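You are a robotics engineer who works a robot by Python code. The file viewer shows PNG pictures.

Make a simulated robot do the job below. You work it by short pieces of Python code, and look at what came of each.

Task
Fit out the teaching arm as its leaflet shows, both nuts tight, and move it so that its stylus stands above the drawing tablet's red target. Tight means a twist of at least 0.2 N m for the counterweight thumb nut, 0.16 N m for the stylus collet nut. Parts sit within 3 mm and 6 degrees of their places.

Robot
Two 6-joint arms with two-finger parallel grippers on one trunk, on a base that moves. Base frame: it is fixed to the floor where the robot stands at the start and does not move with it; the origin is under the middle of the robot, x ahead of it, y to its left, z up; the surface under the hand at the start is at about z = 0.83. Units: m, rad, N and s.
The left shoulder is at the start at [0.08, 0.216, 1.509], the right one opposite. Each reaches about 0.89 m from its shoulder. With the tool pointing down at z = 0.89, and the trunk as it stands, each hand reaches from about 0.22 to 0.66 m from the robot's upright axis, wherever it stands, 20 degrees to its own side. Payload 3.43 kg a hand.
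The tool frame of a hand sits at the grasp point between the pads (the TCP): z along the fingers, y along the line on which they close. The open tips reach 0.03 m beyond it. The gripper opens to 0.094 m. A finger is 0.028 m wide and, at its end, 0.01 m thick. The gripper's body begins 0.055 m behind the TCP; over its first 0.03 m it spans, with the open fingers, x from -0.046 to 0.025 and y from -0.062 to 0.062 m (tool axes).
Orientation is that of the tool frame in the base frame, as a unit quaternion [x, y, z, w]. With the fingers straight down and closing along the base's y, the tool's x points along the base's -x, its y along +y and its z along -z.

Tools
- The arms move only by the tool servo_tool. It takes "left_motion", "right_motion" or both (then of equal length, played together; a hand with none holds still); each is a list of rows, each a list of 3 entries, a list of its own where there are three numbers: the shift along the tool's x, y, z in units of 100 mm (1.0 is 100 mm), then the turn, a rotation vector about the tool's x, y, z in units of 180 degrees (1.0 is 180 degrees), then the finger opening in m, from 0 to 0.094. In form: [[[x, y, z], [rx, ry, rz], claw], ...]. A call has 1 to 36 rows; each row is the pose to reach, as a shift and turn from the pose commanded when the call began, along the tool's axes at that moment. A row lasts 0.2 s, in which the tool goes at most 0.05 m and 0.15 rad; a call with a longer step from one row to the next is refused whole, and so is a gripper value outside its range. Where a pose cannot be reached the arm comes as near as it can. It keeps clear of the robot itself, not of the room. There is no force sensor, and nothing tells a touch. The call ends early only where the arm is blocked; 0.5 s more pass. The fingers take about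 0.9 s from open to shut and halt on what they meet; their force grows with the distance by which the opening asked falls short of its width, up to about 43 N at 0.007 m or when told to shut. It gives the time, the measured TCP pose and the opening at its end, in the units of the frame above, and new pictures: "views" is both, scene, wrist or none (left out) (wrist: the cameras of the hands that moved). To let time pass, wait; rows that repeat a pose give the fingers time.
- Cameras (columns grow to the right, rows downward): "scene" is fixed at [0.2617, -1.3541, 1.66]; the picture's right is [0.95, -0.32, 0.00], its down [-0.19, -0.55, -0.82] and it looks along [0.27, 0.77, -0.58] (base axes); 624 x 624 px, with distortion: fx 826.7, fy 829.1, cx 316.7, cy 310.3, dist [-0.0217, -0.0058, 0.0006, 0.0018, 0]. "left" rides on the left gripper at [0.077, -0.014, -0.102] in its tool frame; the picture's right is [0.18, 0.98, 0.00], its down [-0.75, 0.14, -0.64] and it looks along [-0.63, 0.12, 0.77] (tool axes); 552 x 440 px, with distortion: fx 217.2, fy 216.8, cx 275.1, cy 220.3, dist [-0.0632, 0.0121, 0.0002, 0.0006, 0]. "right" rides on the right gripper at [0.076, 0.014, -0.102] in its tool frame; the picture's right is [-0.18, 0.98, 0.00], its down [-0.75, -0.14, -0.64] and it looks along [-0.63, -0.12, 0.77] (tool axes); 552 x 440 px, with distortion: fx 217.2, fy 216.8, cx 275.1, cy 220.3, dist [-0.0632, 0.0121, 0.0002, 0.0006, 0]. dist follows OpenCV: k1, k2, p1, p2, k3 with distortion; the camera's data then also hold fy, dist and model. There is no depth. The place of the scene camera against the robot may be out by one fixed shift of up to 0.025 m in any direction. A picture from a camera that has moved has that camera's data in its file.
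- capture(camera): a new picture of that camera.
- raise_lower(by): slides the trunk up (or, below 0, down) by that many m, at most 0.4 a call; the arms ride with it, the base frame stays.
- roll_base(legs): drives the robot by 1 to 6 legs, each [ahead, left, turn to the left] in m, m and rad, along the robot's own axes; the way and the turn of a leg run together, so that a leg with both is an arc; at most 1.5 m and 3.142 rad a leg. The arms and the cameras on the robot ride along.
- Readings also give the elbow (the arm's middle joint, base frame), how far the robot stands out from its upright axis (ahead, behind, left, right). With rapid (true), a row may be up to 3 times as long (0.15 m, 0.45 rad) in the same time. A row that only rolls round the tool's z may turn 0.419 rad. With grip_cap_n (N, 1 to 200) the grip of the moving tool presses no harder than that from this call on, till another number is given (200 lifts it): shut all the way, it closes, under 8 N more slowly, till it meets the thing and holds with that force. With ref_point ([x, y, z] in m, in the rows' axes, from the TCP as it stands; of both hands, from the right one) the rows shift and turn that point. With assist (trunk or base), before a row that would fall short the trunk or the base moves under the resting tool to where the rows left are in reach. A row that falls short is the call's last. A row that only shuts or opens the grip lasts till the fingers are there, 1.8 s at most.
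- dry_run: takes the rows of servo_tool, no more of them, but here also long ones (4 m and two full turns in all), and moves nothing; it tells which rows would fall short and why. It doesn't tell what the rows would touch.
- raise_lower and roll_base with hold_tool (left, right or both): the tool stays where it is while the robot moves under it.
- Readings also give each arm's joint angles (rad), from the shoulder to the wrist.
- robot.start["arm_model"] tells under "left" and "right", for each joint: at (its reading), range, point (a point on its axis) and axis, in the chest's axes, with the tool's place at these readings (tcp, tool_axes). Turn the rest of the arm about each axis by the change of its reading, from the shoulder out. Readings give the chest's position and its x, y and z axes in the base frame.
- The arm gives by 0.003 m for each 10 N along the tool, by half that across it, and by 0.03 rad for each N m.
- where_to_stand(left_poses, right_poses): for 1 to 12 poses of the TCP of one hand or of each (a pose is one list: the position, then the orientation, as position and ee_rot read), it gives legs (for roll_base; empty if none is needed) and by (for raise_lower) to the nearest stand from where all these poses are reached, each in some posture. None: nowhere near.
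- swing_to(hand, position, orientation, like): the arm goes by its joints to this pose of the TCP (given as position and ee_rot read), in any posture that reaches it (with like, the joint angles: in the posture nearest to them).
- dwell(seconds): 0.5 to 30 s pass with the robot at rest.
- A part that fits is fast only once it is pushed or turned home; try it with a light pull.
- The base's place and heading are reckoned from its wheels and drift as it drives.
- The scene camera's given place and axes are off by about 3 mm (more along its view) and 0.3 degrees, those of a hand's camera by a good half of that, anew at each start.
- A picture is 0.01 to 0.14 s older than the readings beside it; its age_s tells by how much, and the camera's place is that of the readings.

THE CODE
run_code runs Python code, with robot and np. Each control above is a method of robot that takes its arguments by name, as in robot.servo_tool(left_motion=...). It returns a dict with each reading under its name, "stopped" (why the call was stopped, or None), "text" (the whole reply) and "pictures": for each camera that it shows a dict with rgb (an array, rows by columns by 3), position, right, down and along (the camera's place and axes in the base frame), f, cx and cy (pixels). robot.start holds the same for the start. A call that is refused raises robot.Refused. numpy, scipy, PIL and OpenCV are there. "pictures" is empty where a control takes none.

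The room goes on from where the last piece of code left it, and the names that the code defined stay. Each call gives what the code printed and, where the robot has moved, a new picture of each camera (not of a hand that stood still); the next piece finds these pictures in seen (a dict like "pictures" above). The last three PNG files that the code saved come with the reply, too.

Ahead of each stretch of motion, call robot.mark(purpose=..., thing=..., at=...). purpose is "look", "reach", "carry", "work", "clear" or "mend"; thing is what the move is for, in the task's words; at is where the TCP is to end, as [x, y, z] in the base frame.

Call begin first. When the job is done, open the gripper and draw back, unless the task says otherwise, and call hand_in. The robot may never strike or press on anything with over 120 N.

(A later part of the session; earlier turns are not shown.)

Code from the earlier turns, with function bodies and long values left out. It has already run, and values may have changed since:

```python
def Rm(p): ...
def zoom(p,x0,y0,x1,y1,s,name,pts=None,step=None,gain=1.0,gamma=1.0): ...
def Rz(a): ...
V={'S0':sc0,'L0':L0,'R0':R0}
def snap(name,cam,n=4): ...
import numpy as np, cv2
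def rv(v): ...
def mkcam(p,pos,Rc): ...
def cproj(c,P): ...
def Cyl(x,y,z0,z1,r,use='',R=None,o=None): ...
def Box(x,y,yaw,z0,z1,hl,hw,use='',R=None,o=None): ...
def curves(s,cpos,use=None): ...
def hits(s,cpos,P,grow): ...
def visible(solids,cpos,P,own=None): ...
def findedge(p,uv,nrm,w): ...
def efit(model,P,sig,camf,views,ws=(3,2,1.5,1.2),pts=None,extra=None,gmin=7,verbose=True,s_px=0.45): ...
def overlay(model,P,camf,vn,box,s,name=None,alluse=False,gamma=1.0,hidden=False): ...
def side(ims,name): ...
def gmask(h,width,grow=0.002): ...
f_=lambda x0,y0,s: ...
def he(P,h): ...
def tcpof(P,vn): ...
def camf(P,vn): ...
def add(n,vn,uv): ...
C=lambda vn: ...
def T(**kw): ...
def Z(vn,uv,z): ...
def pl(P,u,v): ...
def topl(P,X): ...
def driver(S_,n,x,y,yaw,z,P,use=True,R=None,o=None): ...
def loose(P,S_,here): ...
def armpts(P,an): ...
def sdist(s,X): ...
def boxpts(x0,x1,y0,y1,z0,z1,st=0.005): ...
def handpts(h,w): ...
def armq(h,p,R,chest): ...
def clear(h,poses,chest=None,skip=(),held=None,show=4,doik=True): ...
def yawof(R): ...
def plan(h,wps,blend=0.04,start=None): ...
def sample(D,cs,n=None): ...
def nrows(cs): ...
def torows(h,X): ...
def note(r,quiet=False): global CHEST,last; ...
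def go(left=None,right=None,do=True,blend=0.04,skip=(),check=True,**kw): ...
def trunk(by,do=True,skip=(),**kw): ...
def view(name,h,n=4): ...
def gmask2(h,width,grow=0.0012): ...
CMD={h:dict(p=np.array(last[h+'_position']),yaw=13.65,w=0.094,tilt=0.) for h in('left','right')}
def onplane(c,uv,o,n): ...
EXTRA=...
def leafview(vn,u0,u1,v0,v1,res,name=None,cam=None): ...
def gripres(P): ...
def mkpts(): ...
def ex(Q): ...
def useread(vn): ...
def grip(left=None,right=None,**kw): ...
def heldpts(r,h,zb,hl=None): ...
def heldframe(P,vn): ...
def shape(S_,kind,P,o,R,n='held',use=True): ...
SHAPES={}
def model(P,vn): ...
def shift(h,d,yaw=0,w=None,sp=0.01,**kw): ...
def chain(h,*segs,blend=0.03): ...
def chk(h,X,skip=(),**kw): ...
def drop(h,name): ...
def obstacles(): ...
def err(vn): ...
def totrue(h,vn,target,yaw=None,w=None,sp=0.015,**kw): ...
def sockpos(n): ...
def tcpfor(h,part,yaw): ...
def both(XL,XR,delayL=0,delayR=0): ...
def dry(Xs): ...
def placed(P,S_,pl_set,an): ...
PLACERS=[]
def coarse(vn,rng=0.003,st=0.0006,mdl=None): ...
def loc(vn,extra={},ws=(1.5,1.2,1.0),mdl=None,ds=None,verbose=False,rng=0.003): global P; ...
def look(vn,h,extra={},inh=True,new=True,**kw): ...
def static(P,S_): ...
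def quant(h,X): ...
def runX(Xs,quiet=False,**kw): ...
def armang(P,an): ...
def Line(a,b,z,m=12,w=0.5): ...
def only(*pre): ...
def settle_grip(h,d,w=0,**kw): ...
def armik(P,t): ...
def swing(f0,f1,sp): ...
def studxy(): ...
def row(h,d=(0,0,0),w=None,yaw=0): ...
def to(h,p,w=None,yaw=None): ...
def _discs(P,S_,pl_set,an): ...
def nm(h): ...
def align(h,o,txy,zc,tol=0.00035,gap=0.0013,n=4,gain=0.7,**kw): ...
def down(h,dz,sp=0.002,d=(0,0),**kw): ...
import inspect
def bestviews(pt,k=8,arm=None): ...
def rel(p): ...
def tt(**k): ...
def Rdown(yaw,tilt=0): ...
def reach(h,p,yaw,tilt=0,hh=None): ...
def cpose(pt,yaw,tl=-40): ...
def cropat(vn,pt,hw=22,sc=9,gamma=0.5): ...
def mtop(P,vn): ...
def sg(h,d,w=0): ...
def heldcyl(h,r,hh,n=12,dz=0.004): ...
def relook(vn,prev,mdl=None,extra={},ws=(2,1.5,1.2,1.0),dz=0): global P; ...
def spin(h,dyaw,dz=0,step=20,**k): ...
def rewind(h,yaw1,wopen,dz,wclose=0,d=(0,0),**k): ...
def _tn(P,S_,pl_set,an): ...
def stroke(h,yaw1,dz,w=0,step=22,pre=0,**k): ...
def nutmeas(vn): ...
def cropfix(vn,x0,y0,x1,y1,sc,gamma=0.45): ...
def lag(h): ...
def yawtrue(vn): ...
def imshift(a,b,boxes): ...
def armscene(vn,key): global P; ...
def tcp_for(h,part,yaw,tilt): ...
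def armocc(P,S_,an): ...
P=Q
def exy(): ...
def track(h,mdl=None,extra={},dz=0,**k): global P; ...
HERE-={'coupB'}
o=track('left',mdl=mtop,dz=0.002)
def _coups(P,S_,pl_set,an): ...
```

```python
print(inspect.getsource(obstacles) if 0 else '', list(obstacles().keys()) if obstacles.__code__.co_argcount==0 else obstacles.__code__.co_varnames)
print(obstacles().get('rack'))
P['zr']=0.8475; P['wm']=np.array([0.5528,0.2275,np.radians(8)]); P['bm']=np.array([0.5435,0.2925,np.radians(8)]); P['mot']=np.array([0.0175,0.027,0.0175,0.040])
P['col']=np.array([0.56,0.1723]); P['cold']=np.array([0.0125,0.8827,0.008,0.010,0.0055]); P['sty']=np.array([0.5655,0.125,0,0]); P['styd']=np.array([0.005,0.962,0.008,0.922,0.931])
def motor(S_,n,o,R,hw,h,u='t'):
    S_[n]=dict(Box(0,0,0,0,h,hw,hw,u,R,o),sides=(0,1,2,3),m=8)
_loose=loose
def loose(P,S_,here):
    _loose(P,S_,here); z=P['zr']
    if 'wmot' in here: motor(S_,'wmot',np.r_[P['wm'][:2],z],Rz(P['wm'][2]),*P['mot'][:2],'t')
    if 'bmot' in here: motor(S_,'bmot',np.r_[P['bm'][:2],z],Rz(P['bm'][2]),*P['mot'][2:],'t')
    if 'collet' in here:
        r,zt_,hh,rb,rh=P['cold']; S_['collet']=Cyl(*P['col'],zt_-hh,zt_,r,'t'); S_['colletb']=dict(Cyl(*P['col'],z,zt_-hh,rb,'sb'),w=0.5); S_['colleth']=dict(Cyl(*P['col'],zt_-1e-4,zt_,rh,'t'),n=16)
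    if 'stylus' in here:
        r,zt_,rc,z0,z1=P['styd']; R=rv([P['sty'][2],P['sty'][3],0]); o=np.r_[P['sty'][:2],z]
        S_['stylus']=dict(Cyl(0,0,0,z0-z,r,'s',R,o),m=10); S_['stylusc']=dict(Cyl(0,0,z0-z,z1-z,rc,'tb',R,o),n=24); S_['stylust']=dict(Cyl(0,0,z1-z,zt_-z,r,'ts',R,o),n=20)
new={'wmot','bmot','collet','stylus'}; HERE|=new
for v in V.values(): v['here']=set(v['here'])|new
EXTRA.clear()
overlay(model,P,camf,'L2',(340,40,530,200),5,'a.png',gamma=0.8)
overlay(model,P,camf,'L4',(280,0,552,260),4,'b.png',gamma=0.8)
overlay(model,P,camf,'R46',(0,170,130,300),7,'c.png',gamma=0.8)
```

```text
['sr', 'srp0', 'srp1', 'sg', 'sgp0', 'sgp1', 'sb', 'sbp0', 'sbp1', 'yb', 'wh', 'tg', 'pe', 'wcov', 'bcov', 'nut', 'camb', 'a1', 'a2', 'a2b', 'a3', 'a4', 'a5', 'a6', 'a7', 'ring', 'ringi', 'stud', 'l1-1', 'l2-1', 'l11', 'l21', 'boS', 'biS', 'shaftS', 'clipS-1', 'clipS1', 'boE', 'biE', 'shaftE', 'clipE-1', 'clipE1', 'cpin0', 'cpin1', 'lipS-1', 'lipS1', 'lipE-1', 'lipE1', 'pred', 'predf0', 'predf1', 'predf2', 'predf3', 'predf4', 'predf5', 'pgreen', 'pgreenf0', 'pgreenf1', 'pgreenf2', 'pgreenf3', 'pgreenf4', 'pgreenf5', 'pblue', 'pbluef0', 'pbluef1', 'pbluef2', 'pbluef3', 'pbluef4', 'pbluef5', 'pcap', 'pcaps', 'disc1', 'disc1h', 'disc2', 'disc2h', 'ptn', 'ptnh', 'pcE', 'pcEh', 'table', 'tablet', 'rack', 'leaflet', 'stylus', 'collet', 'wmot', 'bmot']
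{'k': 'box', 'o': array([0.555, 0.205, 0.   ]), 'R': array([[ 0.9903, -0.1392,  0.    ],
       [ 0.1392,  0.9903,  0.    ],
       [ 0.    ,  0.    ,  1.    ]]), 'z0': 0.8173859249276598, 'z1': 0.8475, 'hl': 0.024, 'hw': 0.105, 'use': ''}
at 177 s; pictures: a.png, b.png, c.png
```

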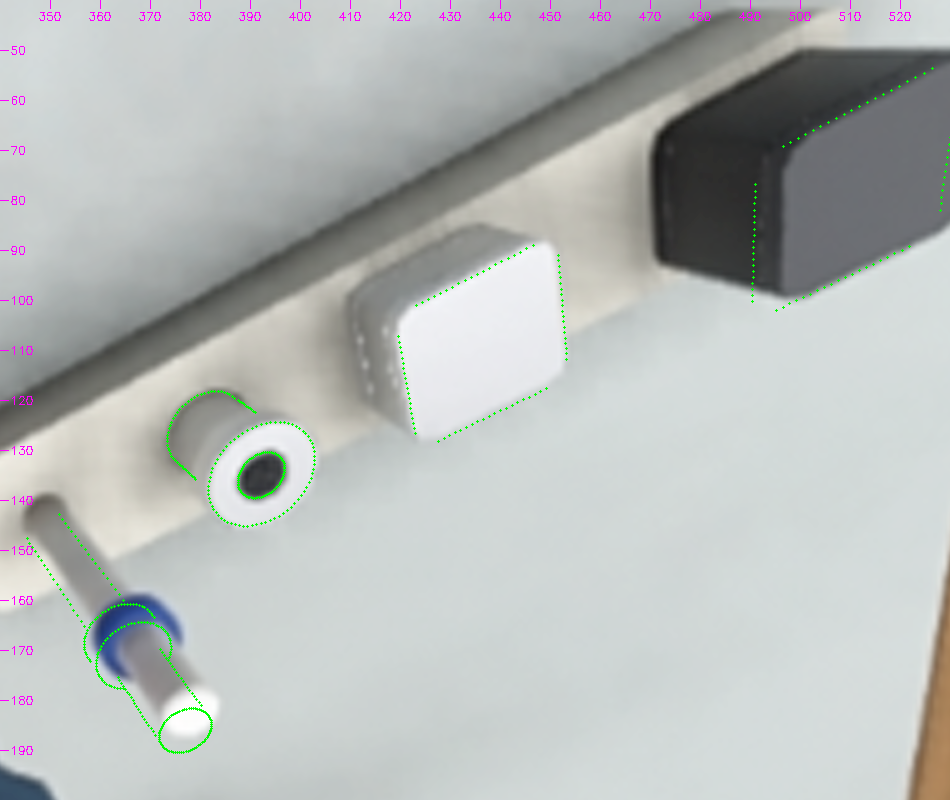

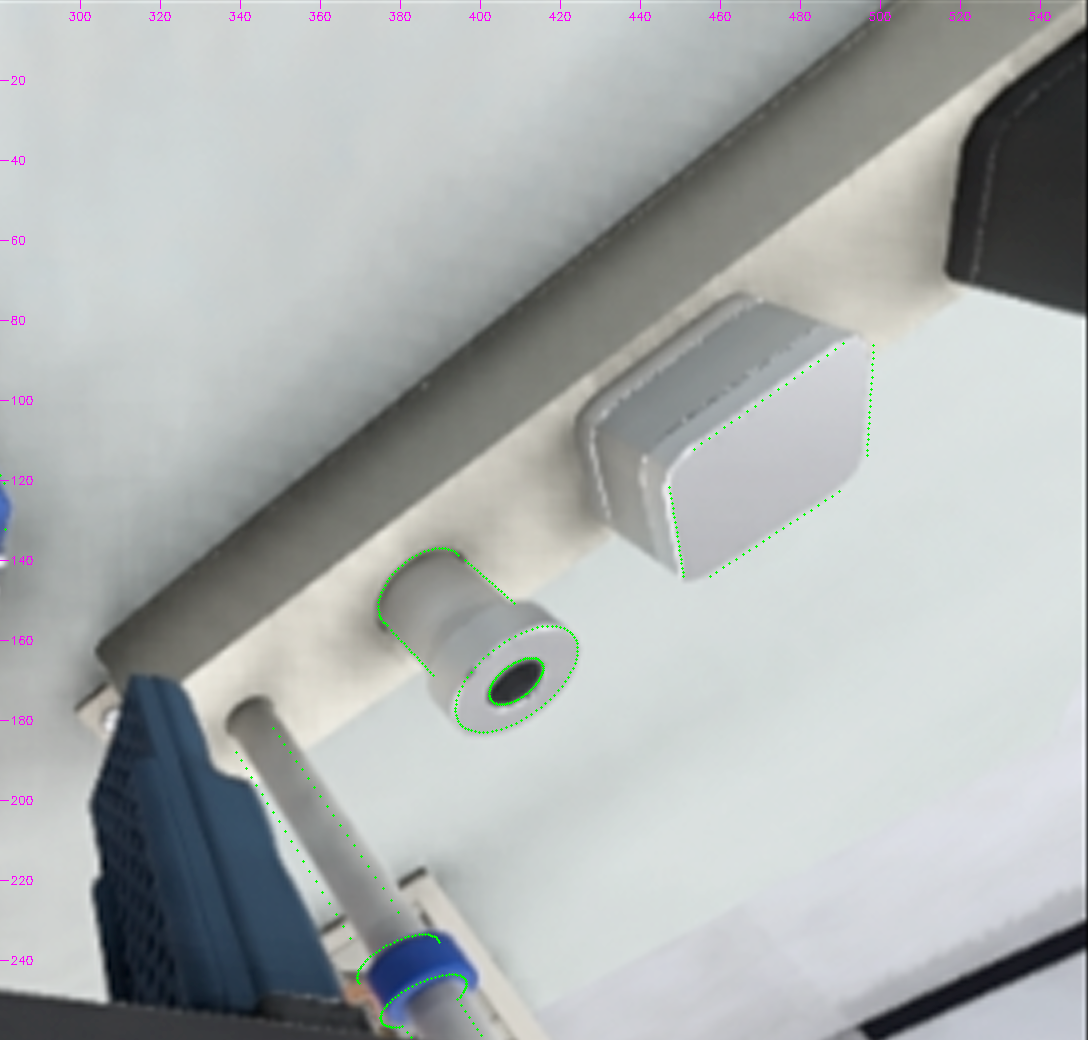

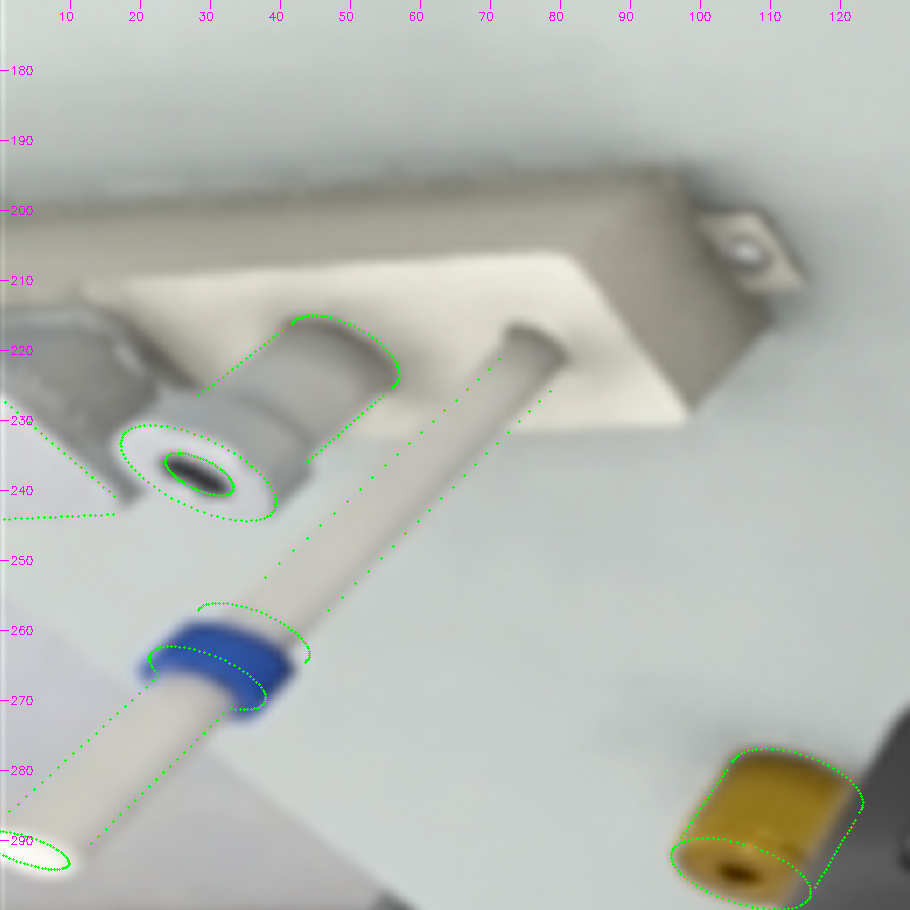

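```python
P['sty']=np.array([0.5645,0.1265,0,0.005]); P['styd']=np.array([0.005,0.9615,0.008,0.9235,0.931]); P['bm']=np.array([0.5425,0.2965,np.radians(8)])
vs=['L0','L2','L4','R46','R49','S1']
mr=only('wmot','bmot','collet','stylus')
P=efit(mr,P,dict(wm=[0.003,0.003,0.05],bm=[0.005,0.005,0.05],mot=0.002,col=0.002,cold=0.001,sty=[0.002,0.002,0.02,0.02],styd=0.002),camf,vs,ws=(4,3,2,1.5,1.2))
overlay(model,P,camf,'L2',(340,40,540,200),5,'a.png',gamma=0.8)
overlay(model,P,camf,'L0',(320,110,470,220),6,'b.png',gamma=0.8)
overlay(model,P,camf,'R46',(0,170,130,300),7,'c.png',gamma=0.8)
```

```text
{'L0': (187, 0.21), 'L2': (222, 0.19), 'L4': (150, 0.21), 'R46': (156, 0.27), 'R49': (48, 0.22), 'S1': (169, 0.17)}
  wm [0.552  0.2267 0.1495] +- [0.15 0.15 6.6 ]
  bm [0.5425 0.2976 0.1528] +- [0.25 0.51 8.66]
  mot [0.0176 0.0267 0.0175 0.0403] +- [0.05 0.16 0.08 0.55]
  col [0.5599 0.1722] +- [0.07 0.06]
  cold [0.0128 0.8832 0.008  0.0103 0.0055] +- [0.05 0.08 1.   0.09 0.07]
  sty [ 0.5652  0.1271  0.0022 -0.0258] +- [0.15 0.12 1.52 1.87]
  styd [0.0052 0.961  0.0083 0.9241 0.9316] +- [0.05 0.12 0.06 0.11 0.1 ]
at 177 s; pictures: a.png, b.png, c.png
```

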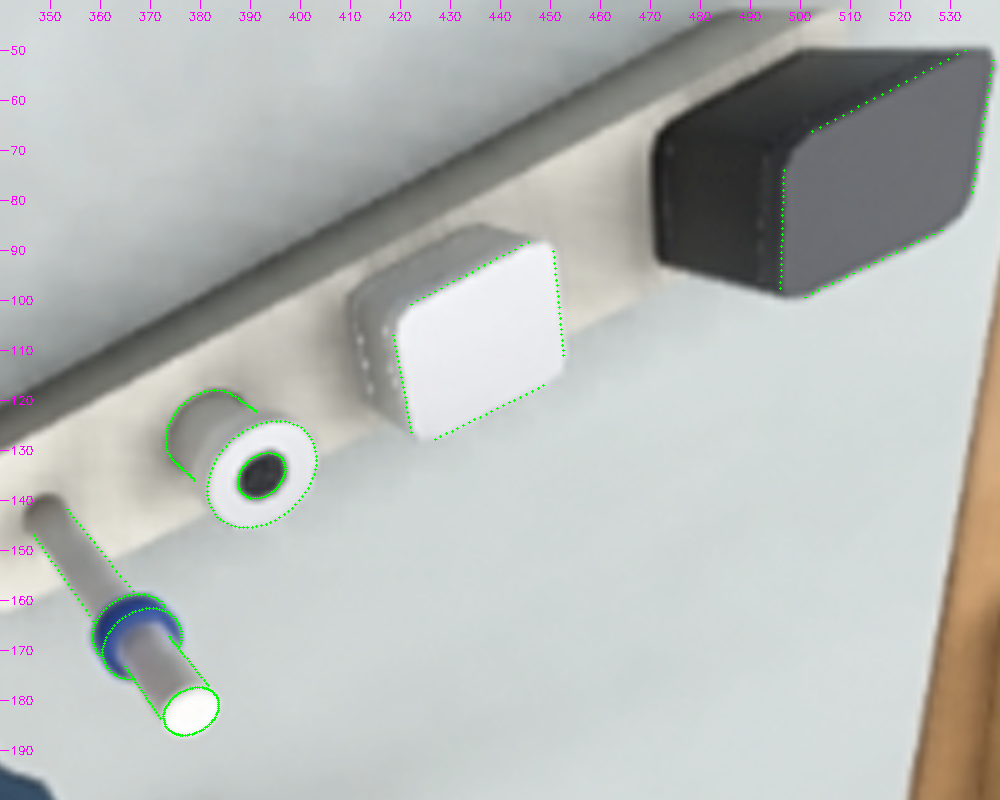

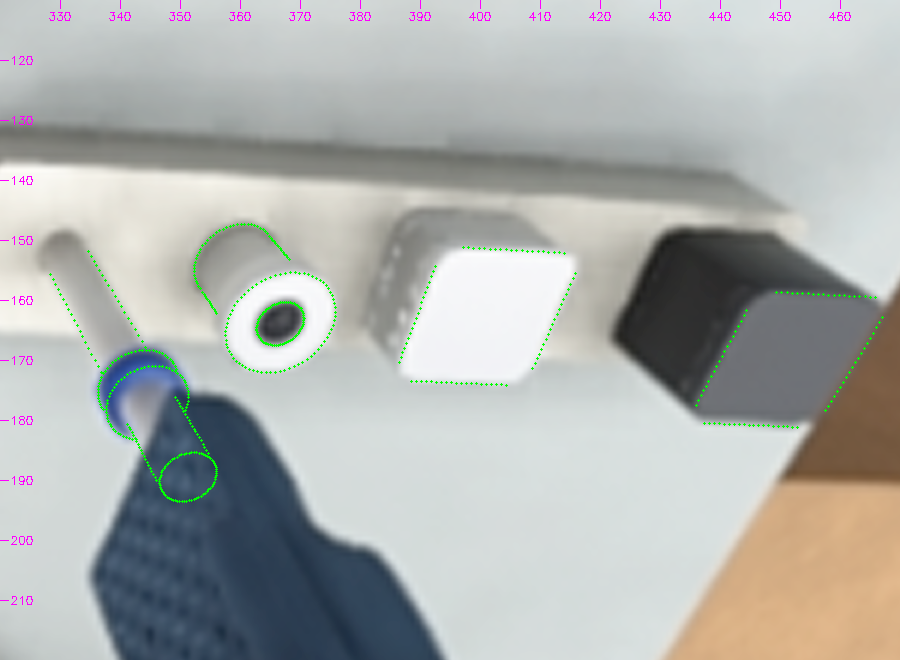

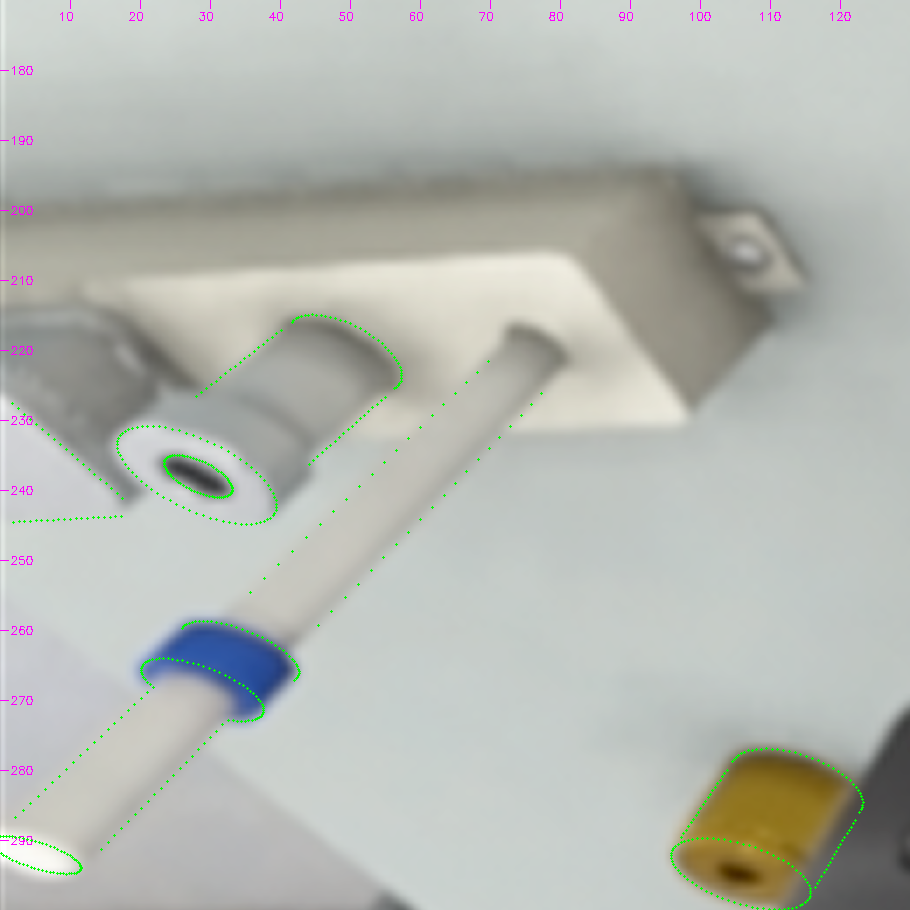

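```python
s,e,t,d1,d2=armpts(P,P['an9']); yS=np.degrees(P['an9'][0])-270; yW=np.degrees(P['wm'][2])
pL0=CMD['left']['p']; pR0=CMD['right']['p']
hW=np.r_[P['wm'][:2],0.935]-np.array([0.0003,-0.0008,0.0005])
XL=chain('left',[(pL0+[0,0.003,0.035],106.9,0.028,0.02,-40),([0.46,-0.10,0.99],85,0.036,0.045,-30),([0.47,0.19,0.95],20,0.048,0.045,-5),(hW,yW,0.048,0.03,0)],blend=0.03)
hS=tcp_for('right',[*s,0.9405],yS,-40)-np.array([-0.0005,-0.002,-0.0008])
XR=chain('right',[(pR0+[-0.003,0,0.04],-140,0,0.025,-40),([0.70,-0.36,0.98],-90,0,0.045,-40),(hS+[0.004,-0.01,0.015],yS,0,0.04,-40),(hS,yS,0,0.012,-40)],blend=0.04)
Xs=both(XL,XR,delayR=1); dry(Xs)
```

```text
out of reach left 4 [ 0.459 -0.116  0.993] 0.0117 [-0.01 -0.13  0.    2.11  0.6  -2.01  1.57]
  out of reach left 5 [ 0.461 -0.08   0.987] 0.0282 [ 0.05 -0.12  0.    2.08  0.52 -2.01  1.36]
  out of reach left 6 [ 0.462 -0.047  0.983] 0.0399 [ 0.1  -0.1   0.    2.05  0.43 -2.01  1.14]
  out of reach left 7 [ 0.463 -0.015  0.978] 0.0467 [ 0.15 -0.08  0.    2.01  0.34 -2.01  0.93]
  out of reach left 8 [0.464 0.017 0.974] 0.0483 [ 0.2  -0.05  0.    1.97  0.24 -2.01  0.7 ]
  out of reach left 9 [0.465 0.05  0.969] 0.0451 [ 0.24 -0.01  0.    1.93  0.15 -2.01  0.49]
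  out of reach left 10 [0.466 0.082 0.965] 0.0377 [ 0.29  0.04  0.    1.88  0.07 -2.01  0.27]
  out of reach left 11 [0.467 0.115 0.96 ] 0.027 [ 0.34  0.09  0.    1.82  0.02 -2.01  0.07]
  out of reach left 12 [0.469 0.147 0.956] 0.0139 [ 0.39  0.14  0.    1.77 -0.02 -2.01 -0.12]
left clear(mm): [('finger', 'clipE1', np.float64(4.5), 0), ('finger', 'lipE1', np.float64(5.5), 0), ('finger', 'pcE', np.float64(5.8), 0), ('finger', 'lipE-1', np.float64(8.5), 0)]
right clear(mm): [('held', 'table', np.float64(1.9), 0), ('held', 'lipS-1', np.float64(9.9), 16), ('held', 'clipS-1', np.float64(10.1), 16), ('held', 'clipS1', np.float64(11.7), 16)]
rows 18 apart 0.406
left hand would fall short: row 5, 6, 7, 8, 9, 10, 11, 12, 13, 14, 15, 16, 17, 18 (row 5: joint 5 at its end (1 is at the shoulder); short by 0.023 m and 0.087 rad; another posture of the arm reaches the last pose; with assist the robot looks for a place from which the rows are in reach)
at 177 s; pictures: scene
```

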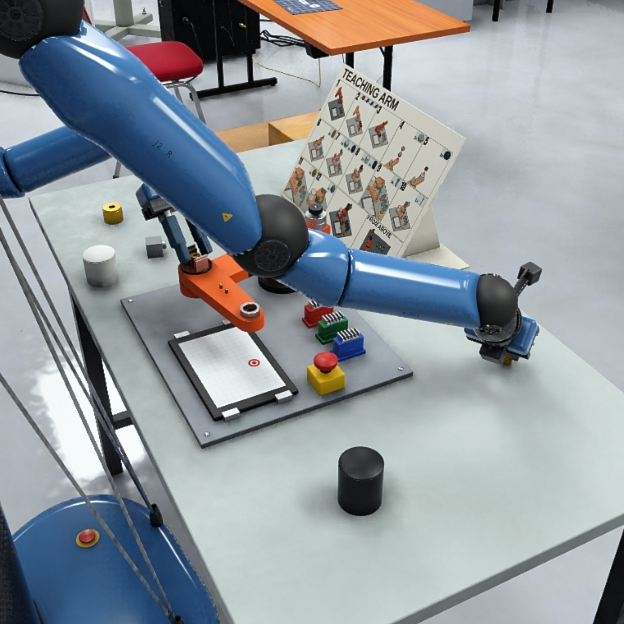

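```python
XL=chain('left',[(pL0+[0,0.003,0.033],106.9,0.028,0.02,-40),([0.452,-0.165,0.995],108,0.034,0.04,-33),([0.465,-0.07,0.935],100,0.04,0.045,-5),([0.47,0.05,0.935],65,0.045,0.045,0),([0.475,0.20,0.938],25,0.048,0.045,0),(hW,yW,0.048,0.03,0)],blend=0.03)
Xs=both(XL,XR,delayR=1); dry(Xs)
chk('left',XL[3:])
```

```text
left clear(mm): [('finger', 'clipE1', np.float64(4.6), 0), ('finger', 'lipE1', np.float64(5.6), 0), ('finger', 'pcE', np.float64(5.9), 0), ('finger', 'lipE-1', np.float64(8.6), 0)]
right clear(mm): [('held', 'table', np.float64(1.9), 0), ('held', 'lipS-1', np.float64(9.9), 16), ('held', 'clipS-1', np.float64(10.1), 16), ('held', 'clipS1', np.float64(11.7), 16)]
rows 20 apart 0.364
every row is in reach
left clear(mm): [('finger', 'collet', np.float64(23.1), 15), ('finger', 'bmot', np.float64(25.4), 16), ('finger', 'colleth', np.float64(26.4), 15), ('finger', 'wmot', np.float64(30.8), 16)]
at 177 s; pictures: scene
```

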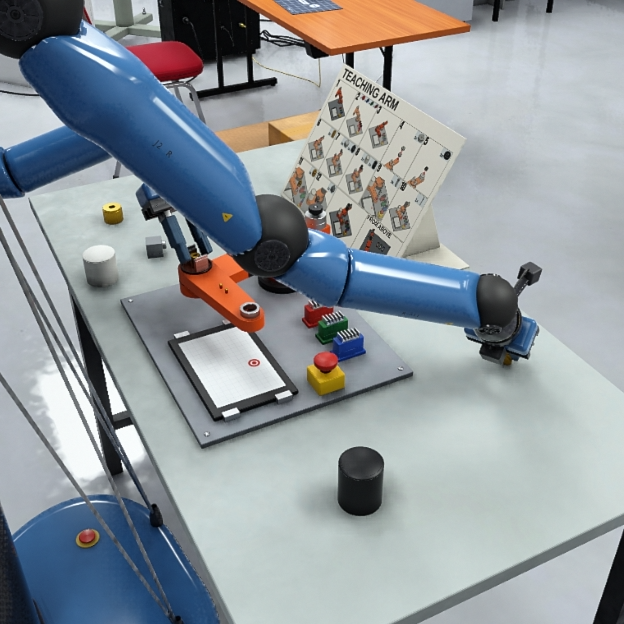

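```python
robot.mark(purpose='carry',thing='brass coupling for the shoulder shaft',at=hS.tolist())
runX(Xs)
vR=nm('right'); o=look(vR,'right',extra=dict(an9=[0.002,0.002]),mdl=mtop,ws=(2.5,2,1.5,1.2,1.0)); s=P['arm'][:2]; print('err',((o[:2]-s)*1000).round(2))
vL=nm('left'); look(vL,'left',extra=dict(wm=[0.001,0.001,0.02]),ws=(2.5,2,1.5,1.2,1.0))
overlay(mtop,P,camf,vR,(225,140,335,250),8,'a.png',gamma=0.7)
overlay(mtop,P,camf,vR,(0,0,552,300),2,'b.png')
overlay(model,P,camf,vL,(100,80,420,260),3,'c.png')
```

```text
t 181.9 stopped None trunk 0.075
L cmd [0.5517 0.2275 0.9345] yaw 8.6 | meas-cmd mm [ 2.1 -1.   0.1] mrad [-0.4  6.   2.7] w 0.0476
R cmd [ 0.6265 -0.1769  0.984 ] yaw -67.2 | meas-cmd mm [-2.7 -2.9 -0.3] mrad [ 2.1 -2.8 -2.1] w 0.0144
R67 true [ 0.6242 -0.18    0.9827] true-cmd [-2.3 -3.1 -1.4] [ 1.8 -4.5 -3.6] true-read [ 0.4 -0.2  0.4 -0.2 -1.7 -1.5] {'an9': array([ 3.5382, -1.2657]), 'in_right': array([-0.0182, -0.0003,  0.04  , -0.    ,  0.6981,  0.    ])} n 479
  held part at [ 0.6196 -0.1691  0.9403] yaw -67.4
err [-2.17 -0.71]
L49 true [0.5524 0.2279 0.9349] true-cmd [0.7 0.4 0.4] [1.  6.8 4.2] true-read [-1.4  1.4  0.8  1.4  0.8  1.6] {'wm': array([0.5523, 0.2271, 0.1468])} n 205
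at 182 s; pictures: scene, right, left, a.png, b.png, c.png
```

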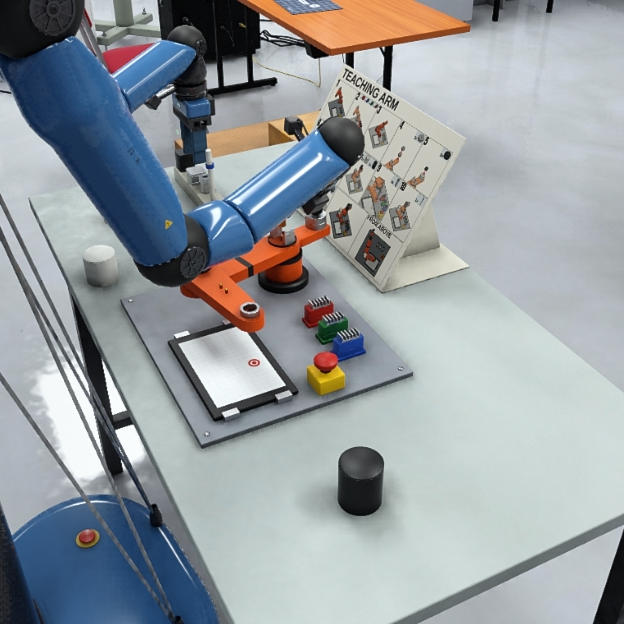

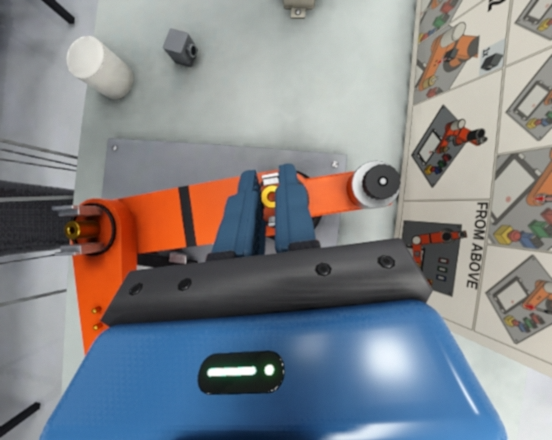

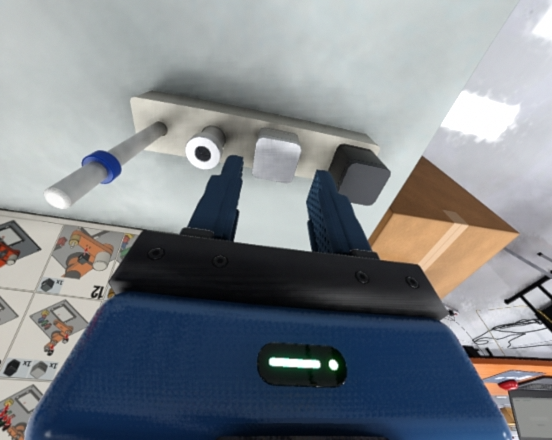

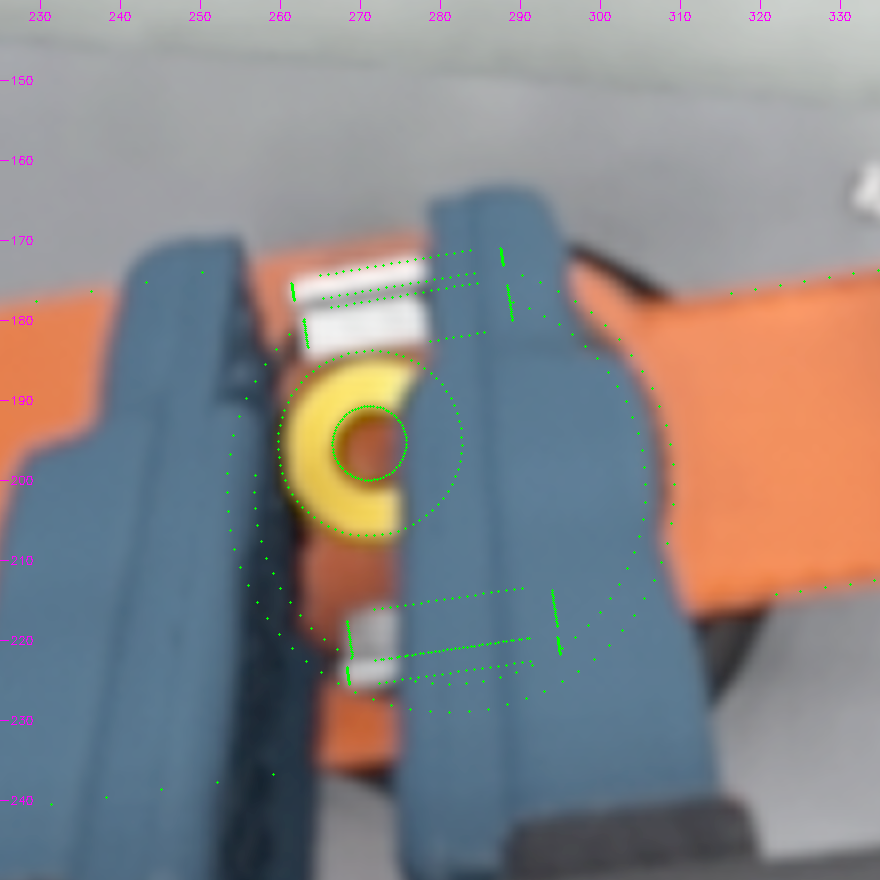

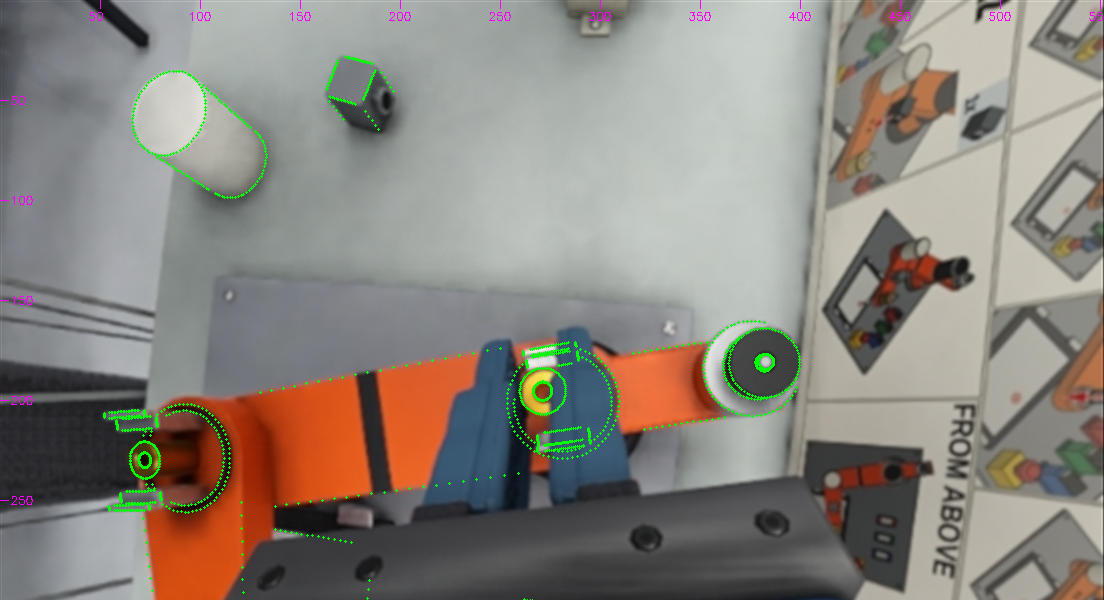

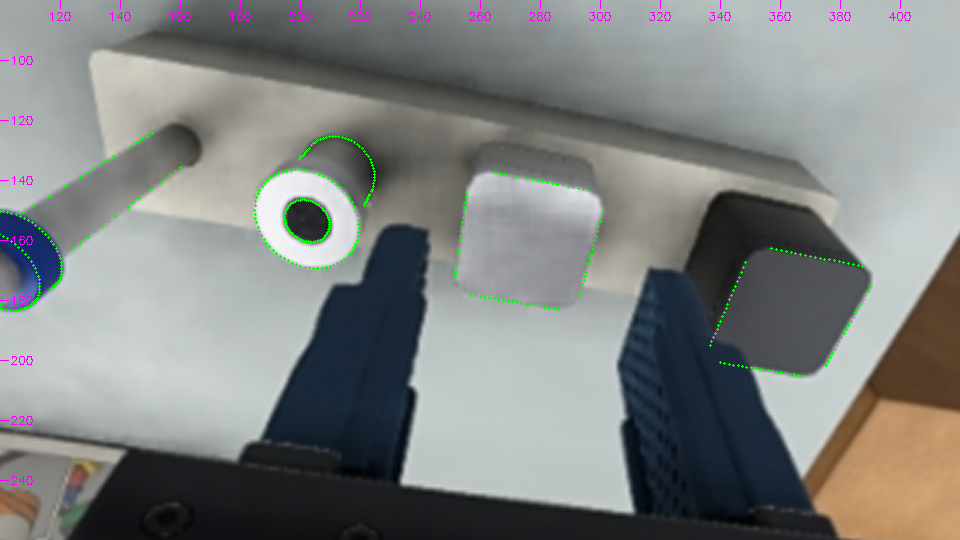

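```python
yW=np.degrees(P['wm'][2])
for w in(0.048,0.043,0.041): clear('left',[(np.r_[P['wm'][:2],0.887],Rdown(yW),w)])
# finger thickness from the picture
p,R=tcpof(P,'L49'); c=camf(P,'L49')
for y,z_ in((0.0238,0.03),(0.0338,0.03),(0.0338,0.012),(0.0408,0.012),(0.0428,0.012)):
    print(y,z_,cproj(c,np.array([p+R@[0.014,-y,z_],p+R@[0.014,y,z_]])).round(1).tolist())
zoom(V['L49'],200,145,250,195,12,'a.png',step=5,gamma=0.6)
```

```text
left clear(mm): [('finger', 'collet', np.float64(0.7), 0), ('finger', 'colletb', np.float64(5.0), 0), ('finger', 'wmot', np.float64(6.4), 0), ('finger', 'colleth', np.float64(8.0), 0)]
left clear(mm): [('finger', 'collet', np.float64(3.2), 0), ('finger', 'wmot', np.float64(3.9), 0), ('finger', 'colletb', np.float64(6.9), 0), ('finger', 'rack', np.float64(9.5), 0)]
left clear(mm): [('finger', 'wmot', np.float64(2.9), 0), ('finger', 'collet', np.float64(4.2), 0), ('finger', 'colletb', np.float64(7.7), 0), ('finger', 'rack', np.float64(9.5), 0)]
0.0238 0.03 [[244.3, 156.1], [315.9, 168.3]]
0.0338 0.03 [[228.6, 153.5], [330.1, 170.8]]
0.0338 0.012 [[223.4, 166.2], [336.0, 184.6]]
0.0408 0.012 [[211.0, 164.3], [346.8, 186.5]]
0.0428 0.012 [[207.5, 163.7], [349.8, 187.0]]
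at 182 s; pictures: a.png
```

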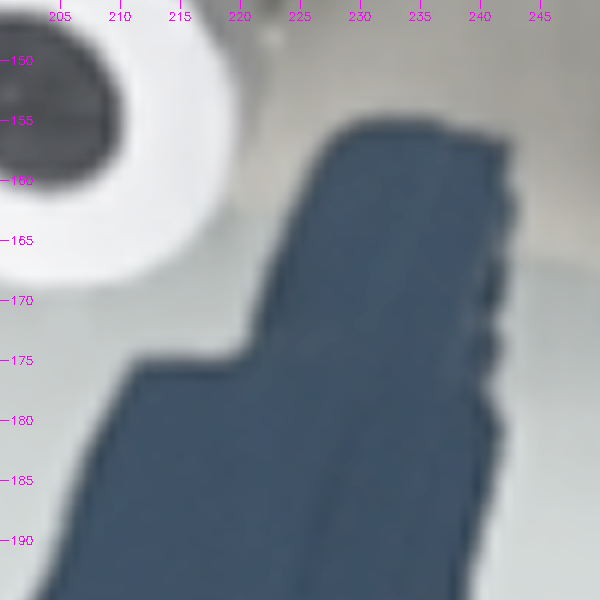

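```python
s=P['arm'][:2]
tR=CMD['right']['p']+np.r_[(s-o[:2])*0.7,0.9215-o[2]]
tL=np.r_[P['wm'][:2],0.887]-err('L49')*0.7
Xs=both(chain('left',[(tL+[0,0,0.025],yW-0.1,0.044,0.015),(tL,yW-0.1,0.044,0.012)],blend=0.005),chain('right',[(tR,-67.2,0,0.006,-40)]))
robot.mark(purpose='carry',thing='brass coupling for the shoulder shaft',at=tR.tolist())
runX(Xs)
o=track('right',mdl=mtop,extra=dict(an9=[0.001,0.001],in_right=[0.0005,0.0005,1e-5,1e-5,1e-5,1e-5])); print('err',((o[:2]-s)*1000).round(2))
pL=track('left',extra=dict(wm=[0.001,0.001,0.02])); print('L off',((np.r_[P['wm'][:2],0.887]-pL)*1000).round(2))
overlay(mtop,P,camf,'R68',(225,140,335,250),8,'a.png',gamma=0.7)
overlay(model,P,camf,'L50',(150,110,400,260),4,'c.png')
```

```text
left clear(mm): [('finger', 'collet', np.float64(2.5), 4), ('finger', 'wmot', np.float64(4.2), 3), ('finger', 'colletb', np.float64(6.1), 5), ('finger', 'rack', np.float64(9.2), 5)]
right clear(mm): [('held', 'clipS-1', np.float64(3.7), 2), ('held', 'shaftS', np.float64(5.0), 4), ('held', 'clipS1', np.float64(6.8), 4), ('held', 'lipS-1', np.float64(8.8), 1)]
rows 6 apart 0.41
t 184.0 stopped None trunk 0.075
L cmd [0.5518 0.2268 0.8867] yaw 8.3 | meas-cmd mm [ 0.8 -2.4  0.7] mrad [-3.8 -2.3  3.1] w 0.0436
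R cmd [ 0.628  -0.1764  0.9652] yaw -67.2 | meas-cmd mm [-1.5 -2.4  0.5] mrad [ 0.1 -4.5 -2.9] w 0.0144
R68 true [ 0.626  -0.1793  0.9641] true-cmd [-2.  -2.9 -1.1] [ 2.3 -5.8 -4.1] true-read [-0.5 -0.5 -0.2  2.2 -1.3 -1.2] {'an9': array([ 3.5384, -1.2652]), 'in_right': array([-0.0189, -0.0003,  0.04  , -0.    ,  0.6981,  0.    ])} n 467  | other n 466
   held/tcp [ 0.6217 -0.1689  0.9213]
err [-0.12 -0.49]
L50 true [0.5523 0.2262 0.8872] true-cmd [ 0.5 -0.6  0.5] [-1.8 -1.2  3.3] true-read [-0.3  1.8  0.3  2.   1.   0.1] {'wm': array([0.552 , 0.2267, 0.1476])} n 145  | other n 143
   held/tcp [0.5523 0.2262 0.8872]
L off [-0.38  0.51 -0.15]
at 184 s; pictures: scene, right, left, a.png, c.png
```

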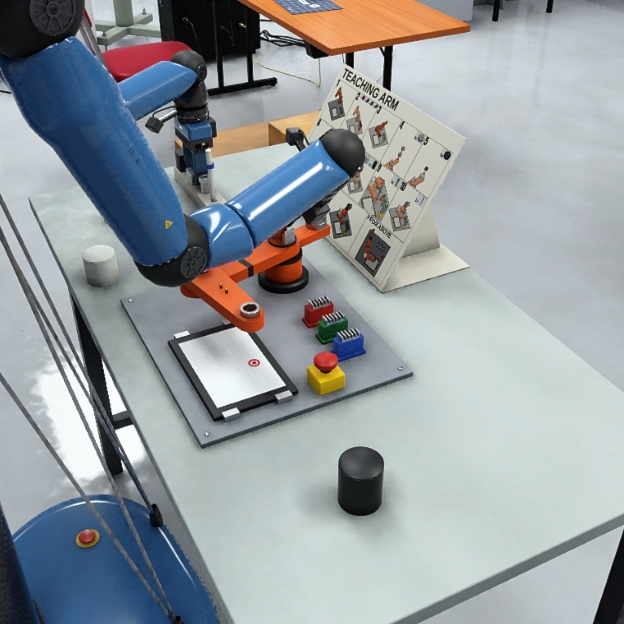

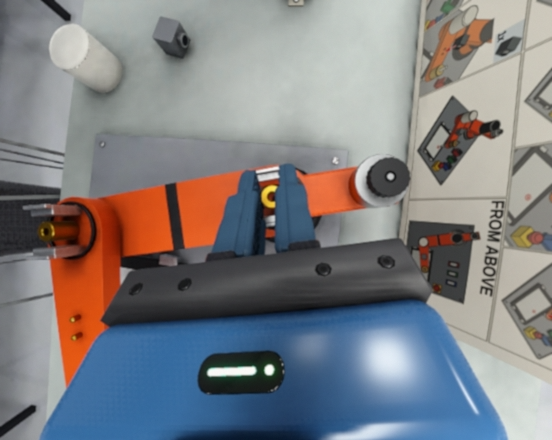

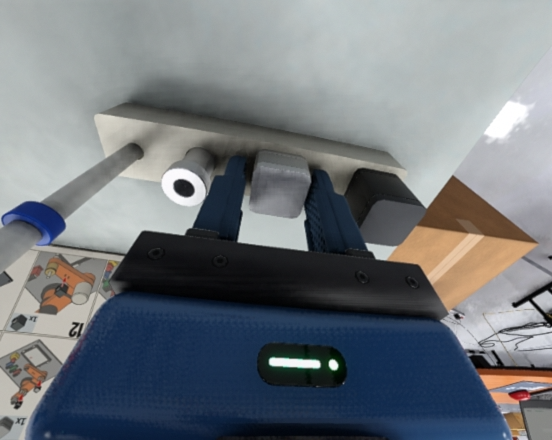

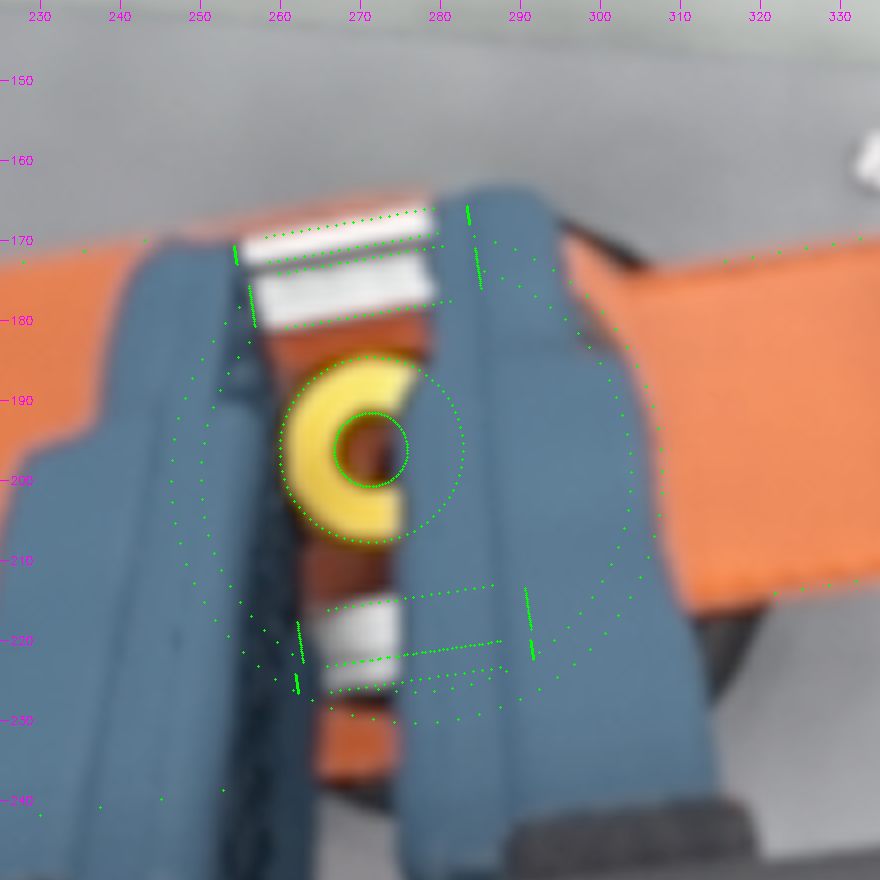

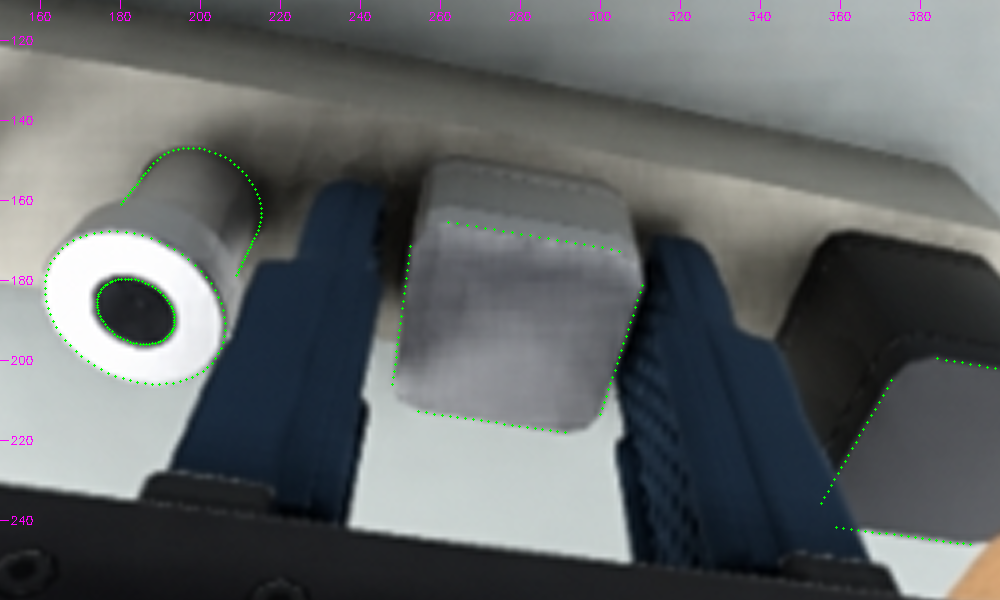

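```python
XR=np.array([row('right',(0.0001,0.0004,-0.002)),row('right',(0.0001,0.0004,-0.004)),row('right',(0.0001,0.0004,-0.0058))])
xl=sg('left',np.array([-0.0002,0.0004,0])); XL=np.array([xl[0],xl[1],xl[1]])
runX({'left':XL,'right':XR})
o=track('right',mdl=mtop,extra=dict(an9=[0.001,0.001])); print('err',((o[:2]-s)*1000).round(2))
pL=track('left',extra=dict(wm=[0.001,0.001,0.02]))
p,R=tcpof(P,'L51'); print(((np.r_[P['wm'][:2],P['zr']]-p)@R*1000).round(2))
overlay(model,P,camf,'L51',(150,110,400,260),4,'c.png')
```

```text
t 185.1 stopped None trunk 0.075
L cmd [0.5516 0.2272 0.8867] yaw 8.3 | meas-cmd mm [-0.4 -1.7  1. ] mrad [ 0.3 -4.  -0.9] w 0.0349
R cmd [ 0.6281 -0.176   0.9594] yaw -67.2 | meas-cmd mm [-2.8 -2.6 -1.4] mrad [ 5.7 -0.7 -1.8] w 0.0144
R69 true [ 0.6257 -0.1794  0.9578] true-cmd [-2.4 -3.4 -1.6] [ 6.2 -1.8 -3.3] true-read [ 0.4 -0.8  1.2  0.5 -1.1 -1.5] {'an9': array([ 3.5383, -1.2647])} n 469  | other n 468
   held/tcp [ 0.6212 -0.1689  0.9151]
err [-0.65 -0.44]
L51 true [0.5511 0.2264 0.8866] true-cmd [-0.5 -0.8 -0.1] [-0.6 -4.1  1.1] true-read [-0.1  0.9 -0.6 -0.9 -0.1  2. ] n 153 {'wm': array([0.552 , 0.2267, 0.1483])} | other n 150
   held/tcp [0.5511 0.2264 0.8866]
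[-0.75  0.26 39.11]
at 185 s; pictures: scene, right, left, c.png
```

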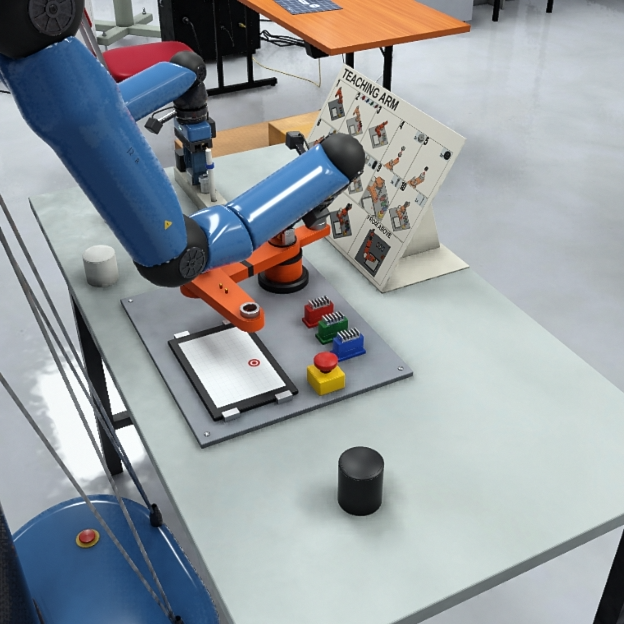

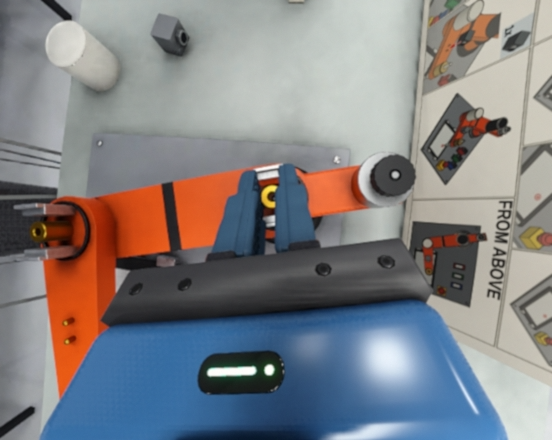

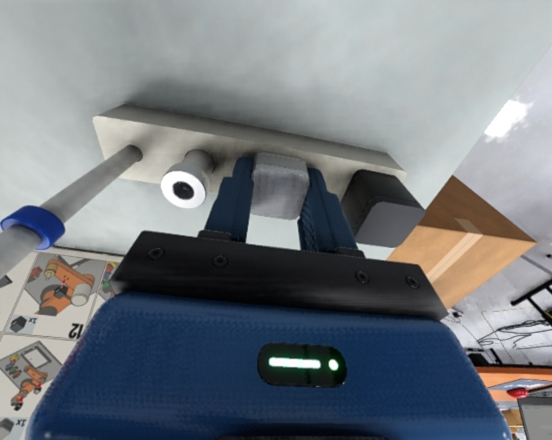

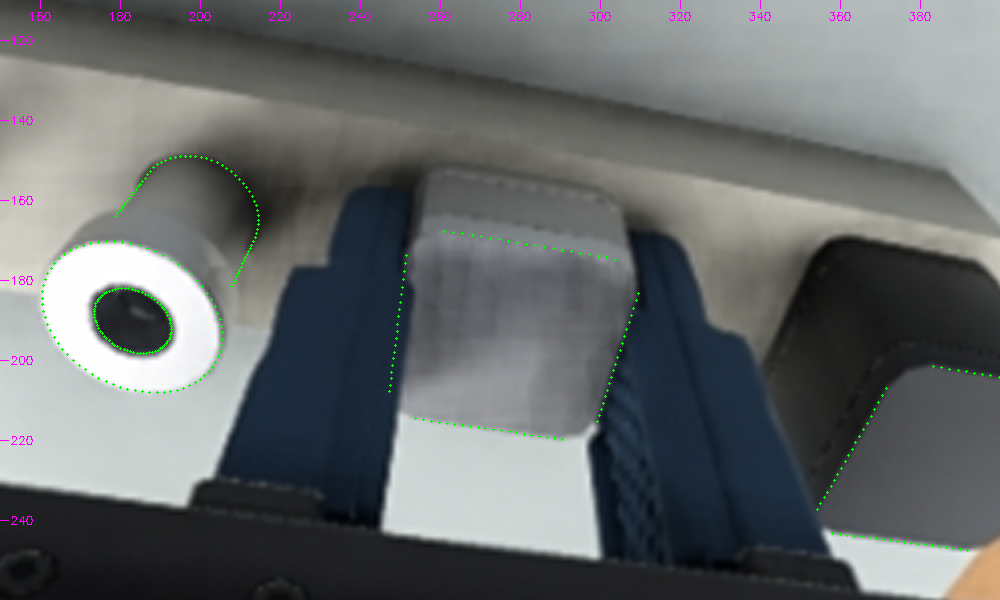

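```python
SHAPES['wmot']=lambda S_,P,o,R,n,u: motor(S_,n,o,R,*P['mot'][:2],u('t'))
SHAPES['bmot']=lambda S_,P,o,R,n,u: motor(S_,n,o,R,*P['mot'][2:],u('t'))
robot.mark(purpose='work',thing='brass coupling on the shoulder shaft',at=(CMD['right']['p']-[0,0,0.0064]).tolist())
runX({'right':np.array([row('right',(0.0003,0.0004,-0.003)),row('right',(0.0003,0.0006,-0.006)),row('right',(0.0003,0.0008,-0.009)),row('right',(0.0003,0.0008,-0.011))])})
o=track('right',mdl=mtop,dz=0.004); print('err',((o[:2]-s)*1000).round(2))
overlay(mtop,P,camf,'R70',(225,140,335,250),8,'a.png',gamma=0.7)
```

```text
t 186.2 stopped None trunk 0.075
L cmd [0.5516 0.2272 0.8867] yaw 8.3 | meas-cmd mm [-0.8 -2.3 -0.2] mrad [ 4.6 -7.7  1.1] w 0.0349
R cmd [ 0.6284 -0.1752  0.9484] yaw -67.2 | meas-cmd mm [-2.8 -2.9  6.7] mrad [16.1  4.5  2.6] w 0.0144
R70 true [ 0.6262 -0.1797  0.9538] true-cmd [-2.3 -4.4  5.4] [17.8  3.2 -0. ] true-read [ 0.6 -1.6  0.1  1.6 -1.3 -2.6] {} n 481  | other n 294
   held/tcp [ 0.6214 -0.1687  0.9112]
err [-0.39 -0.23]
at 186 s; pictures: scene, right, a.png
```

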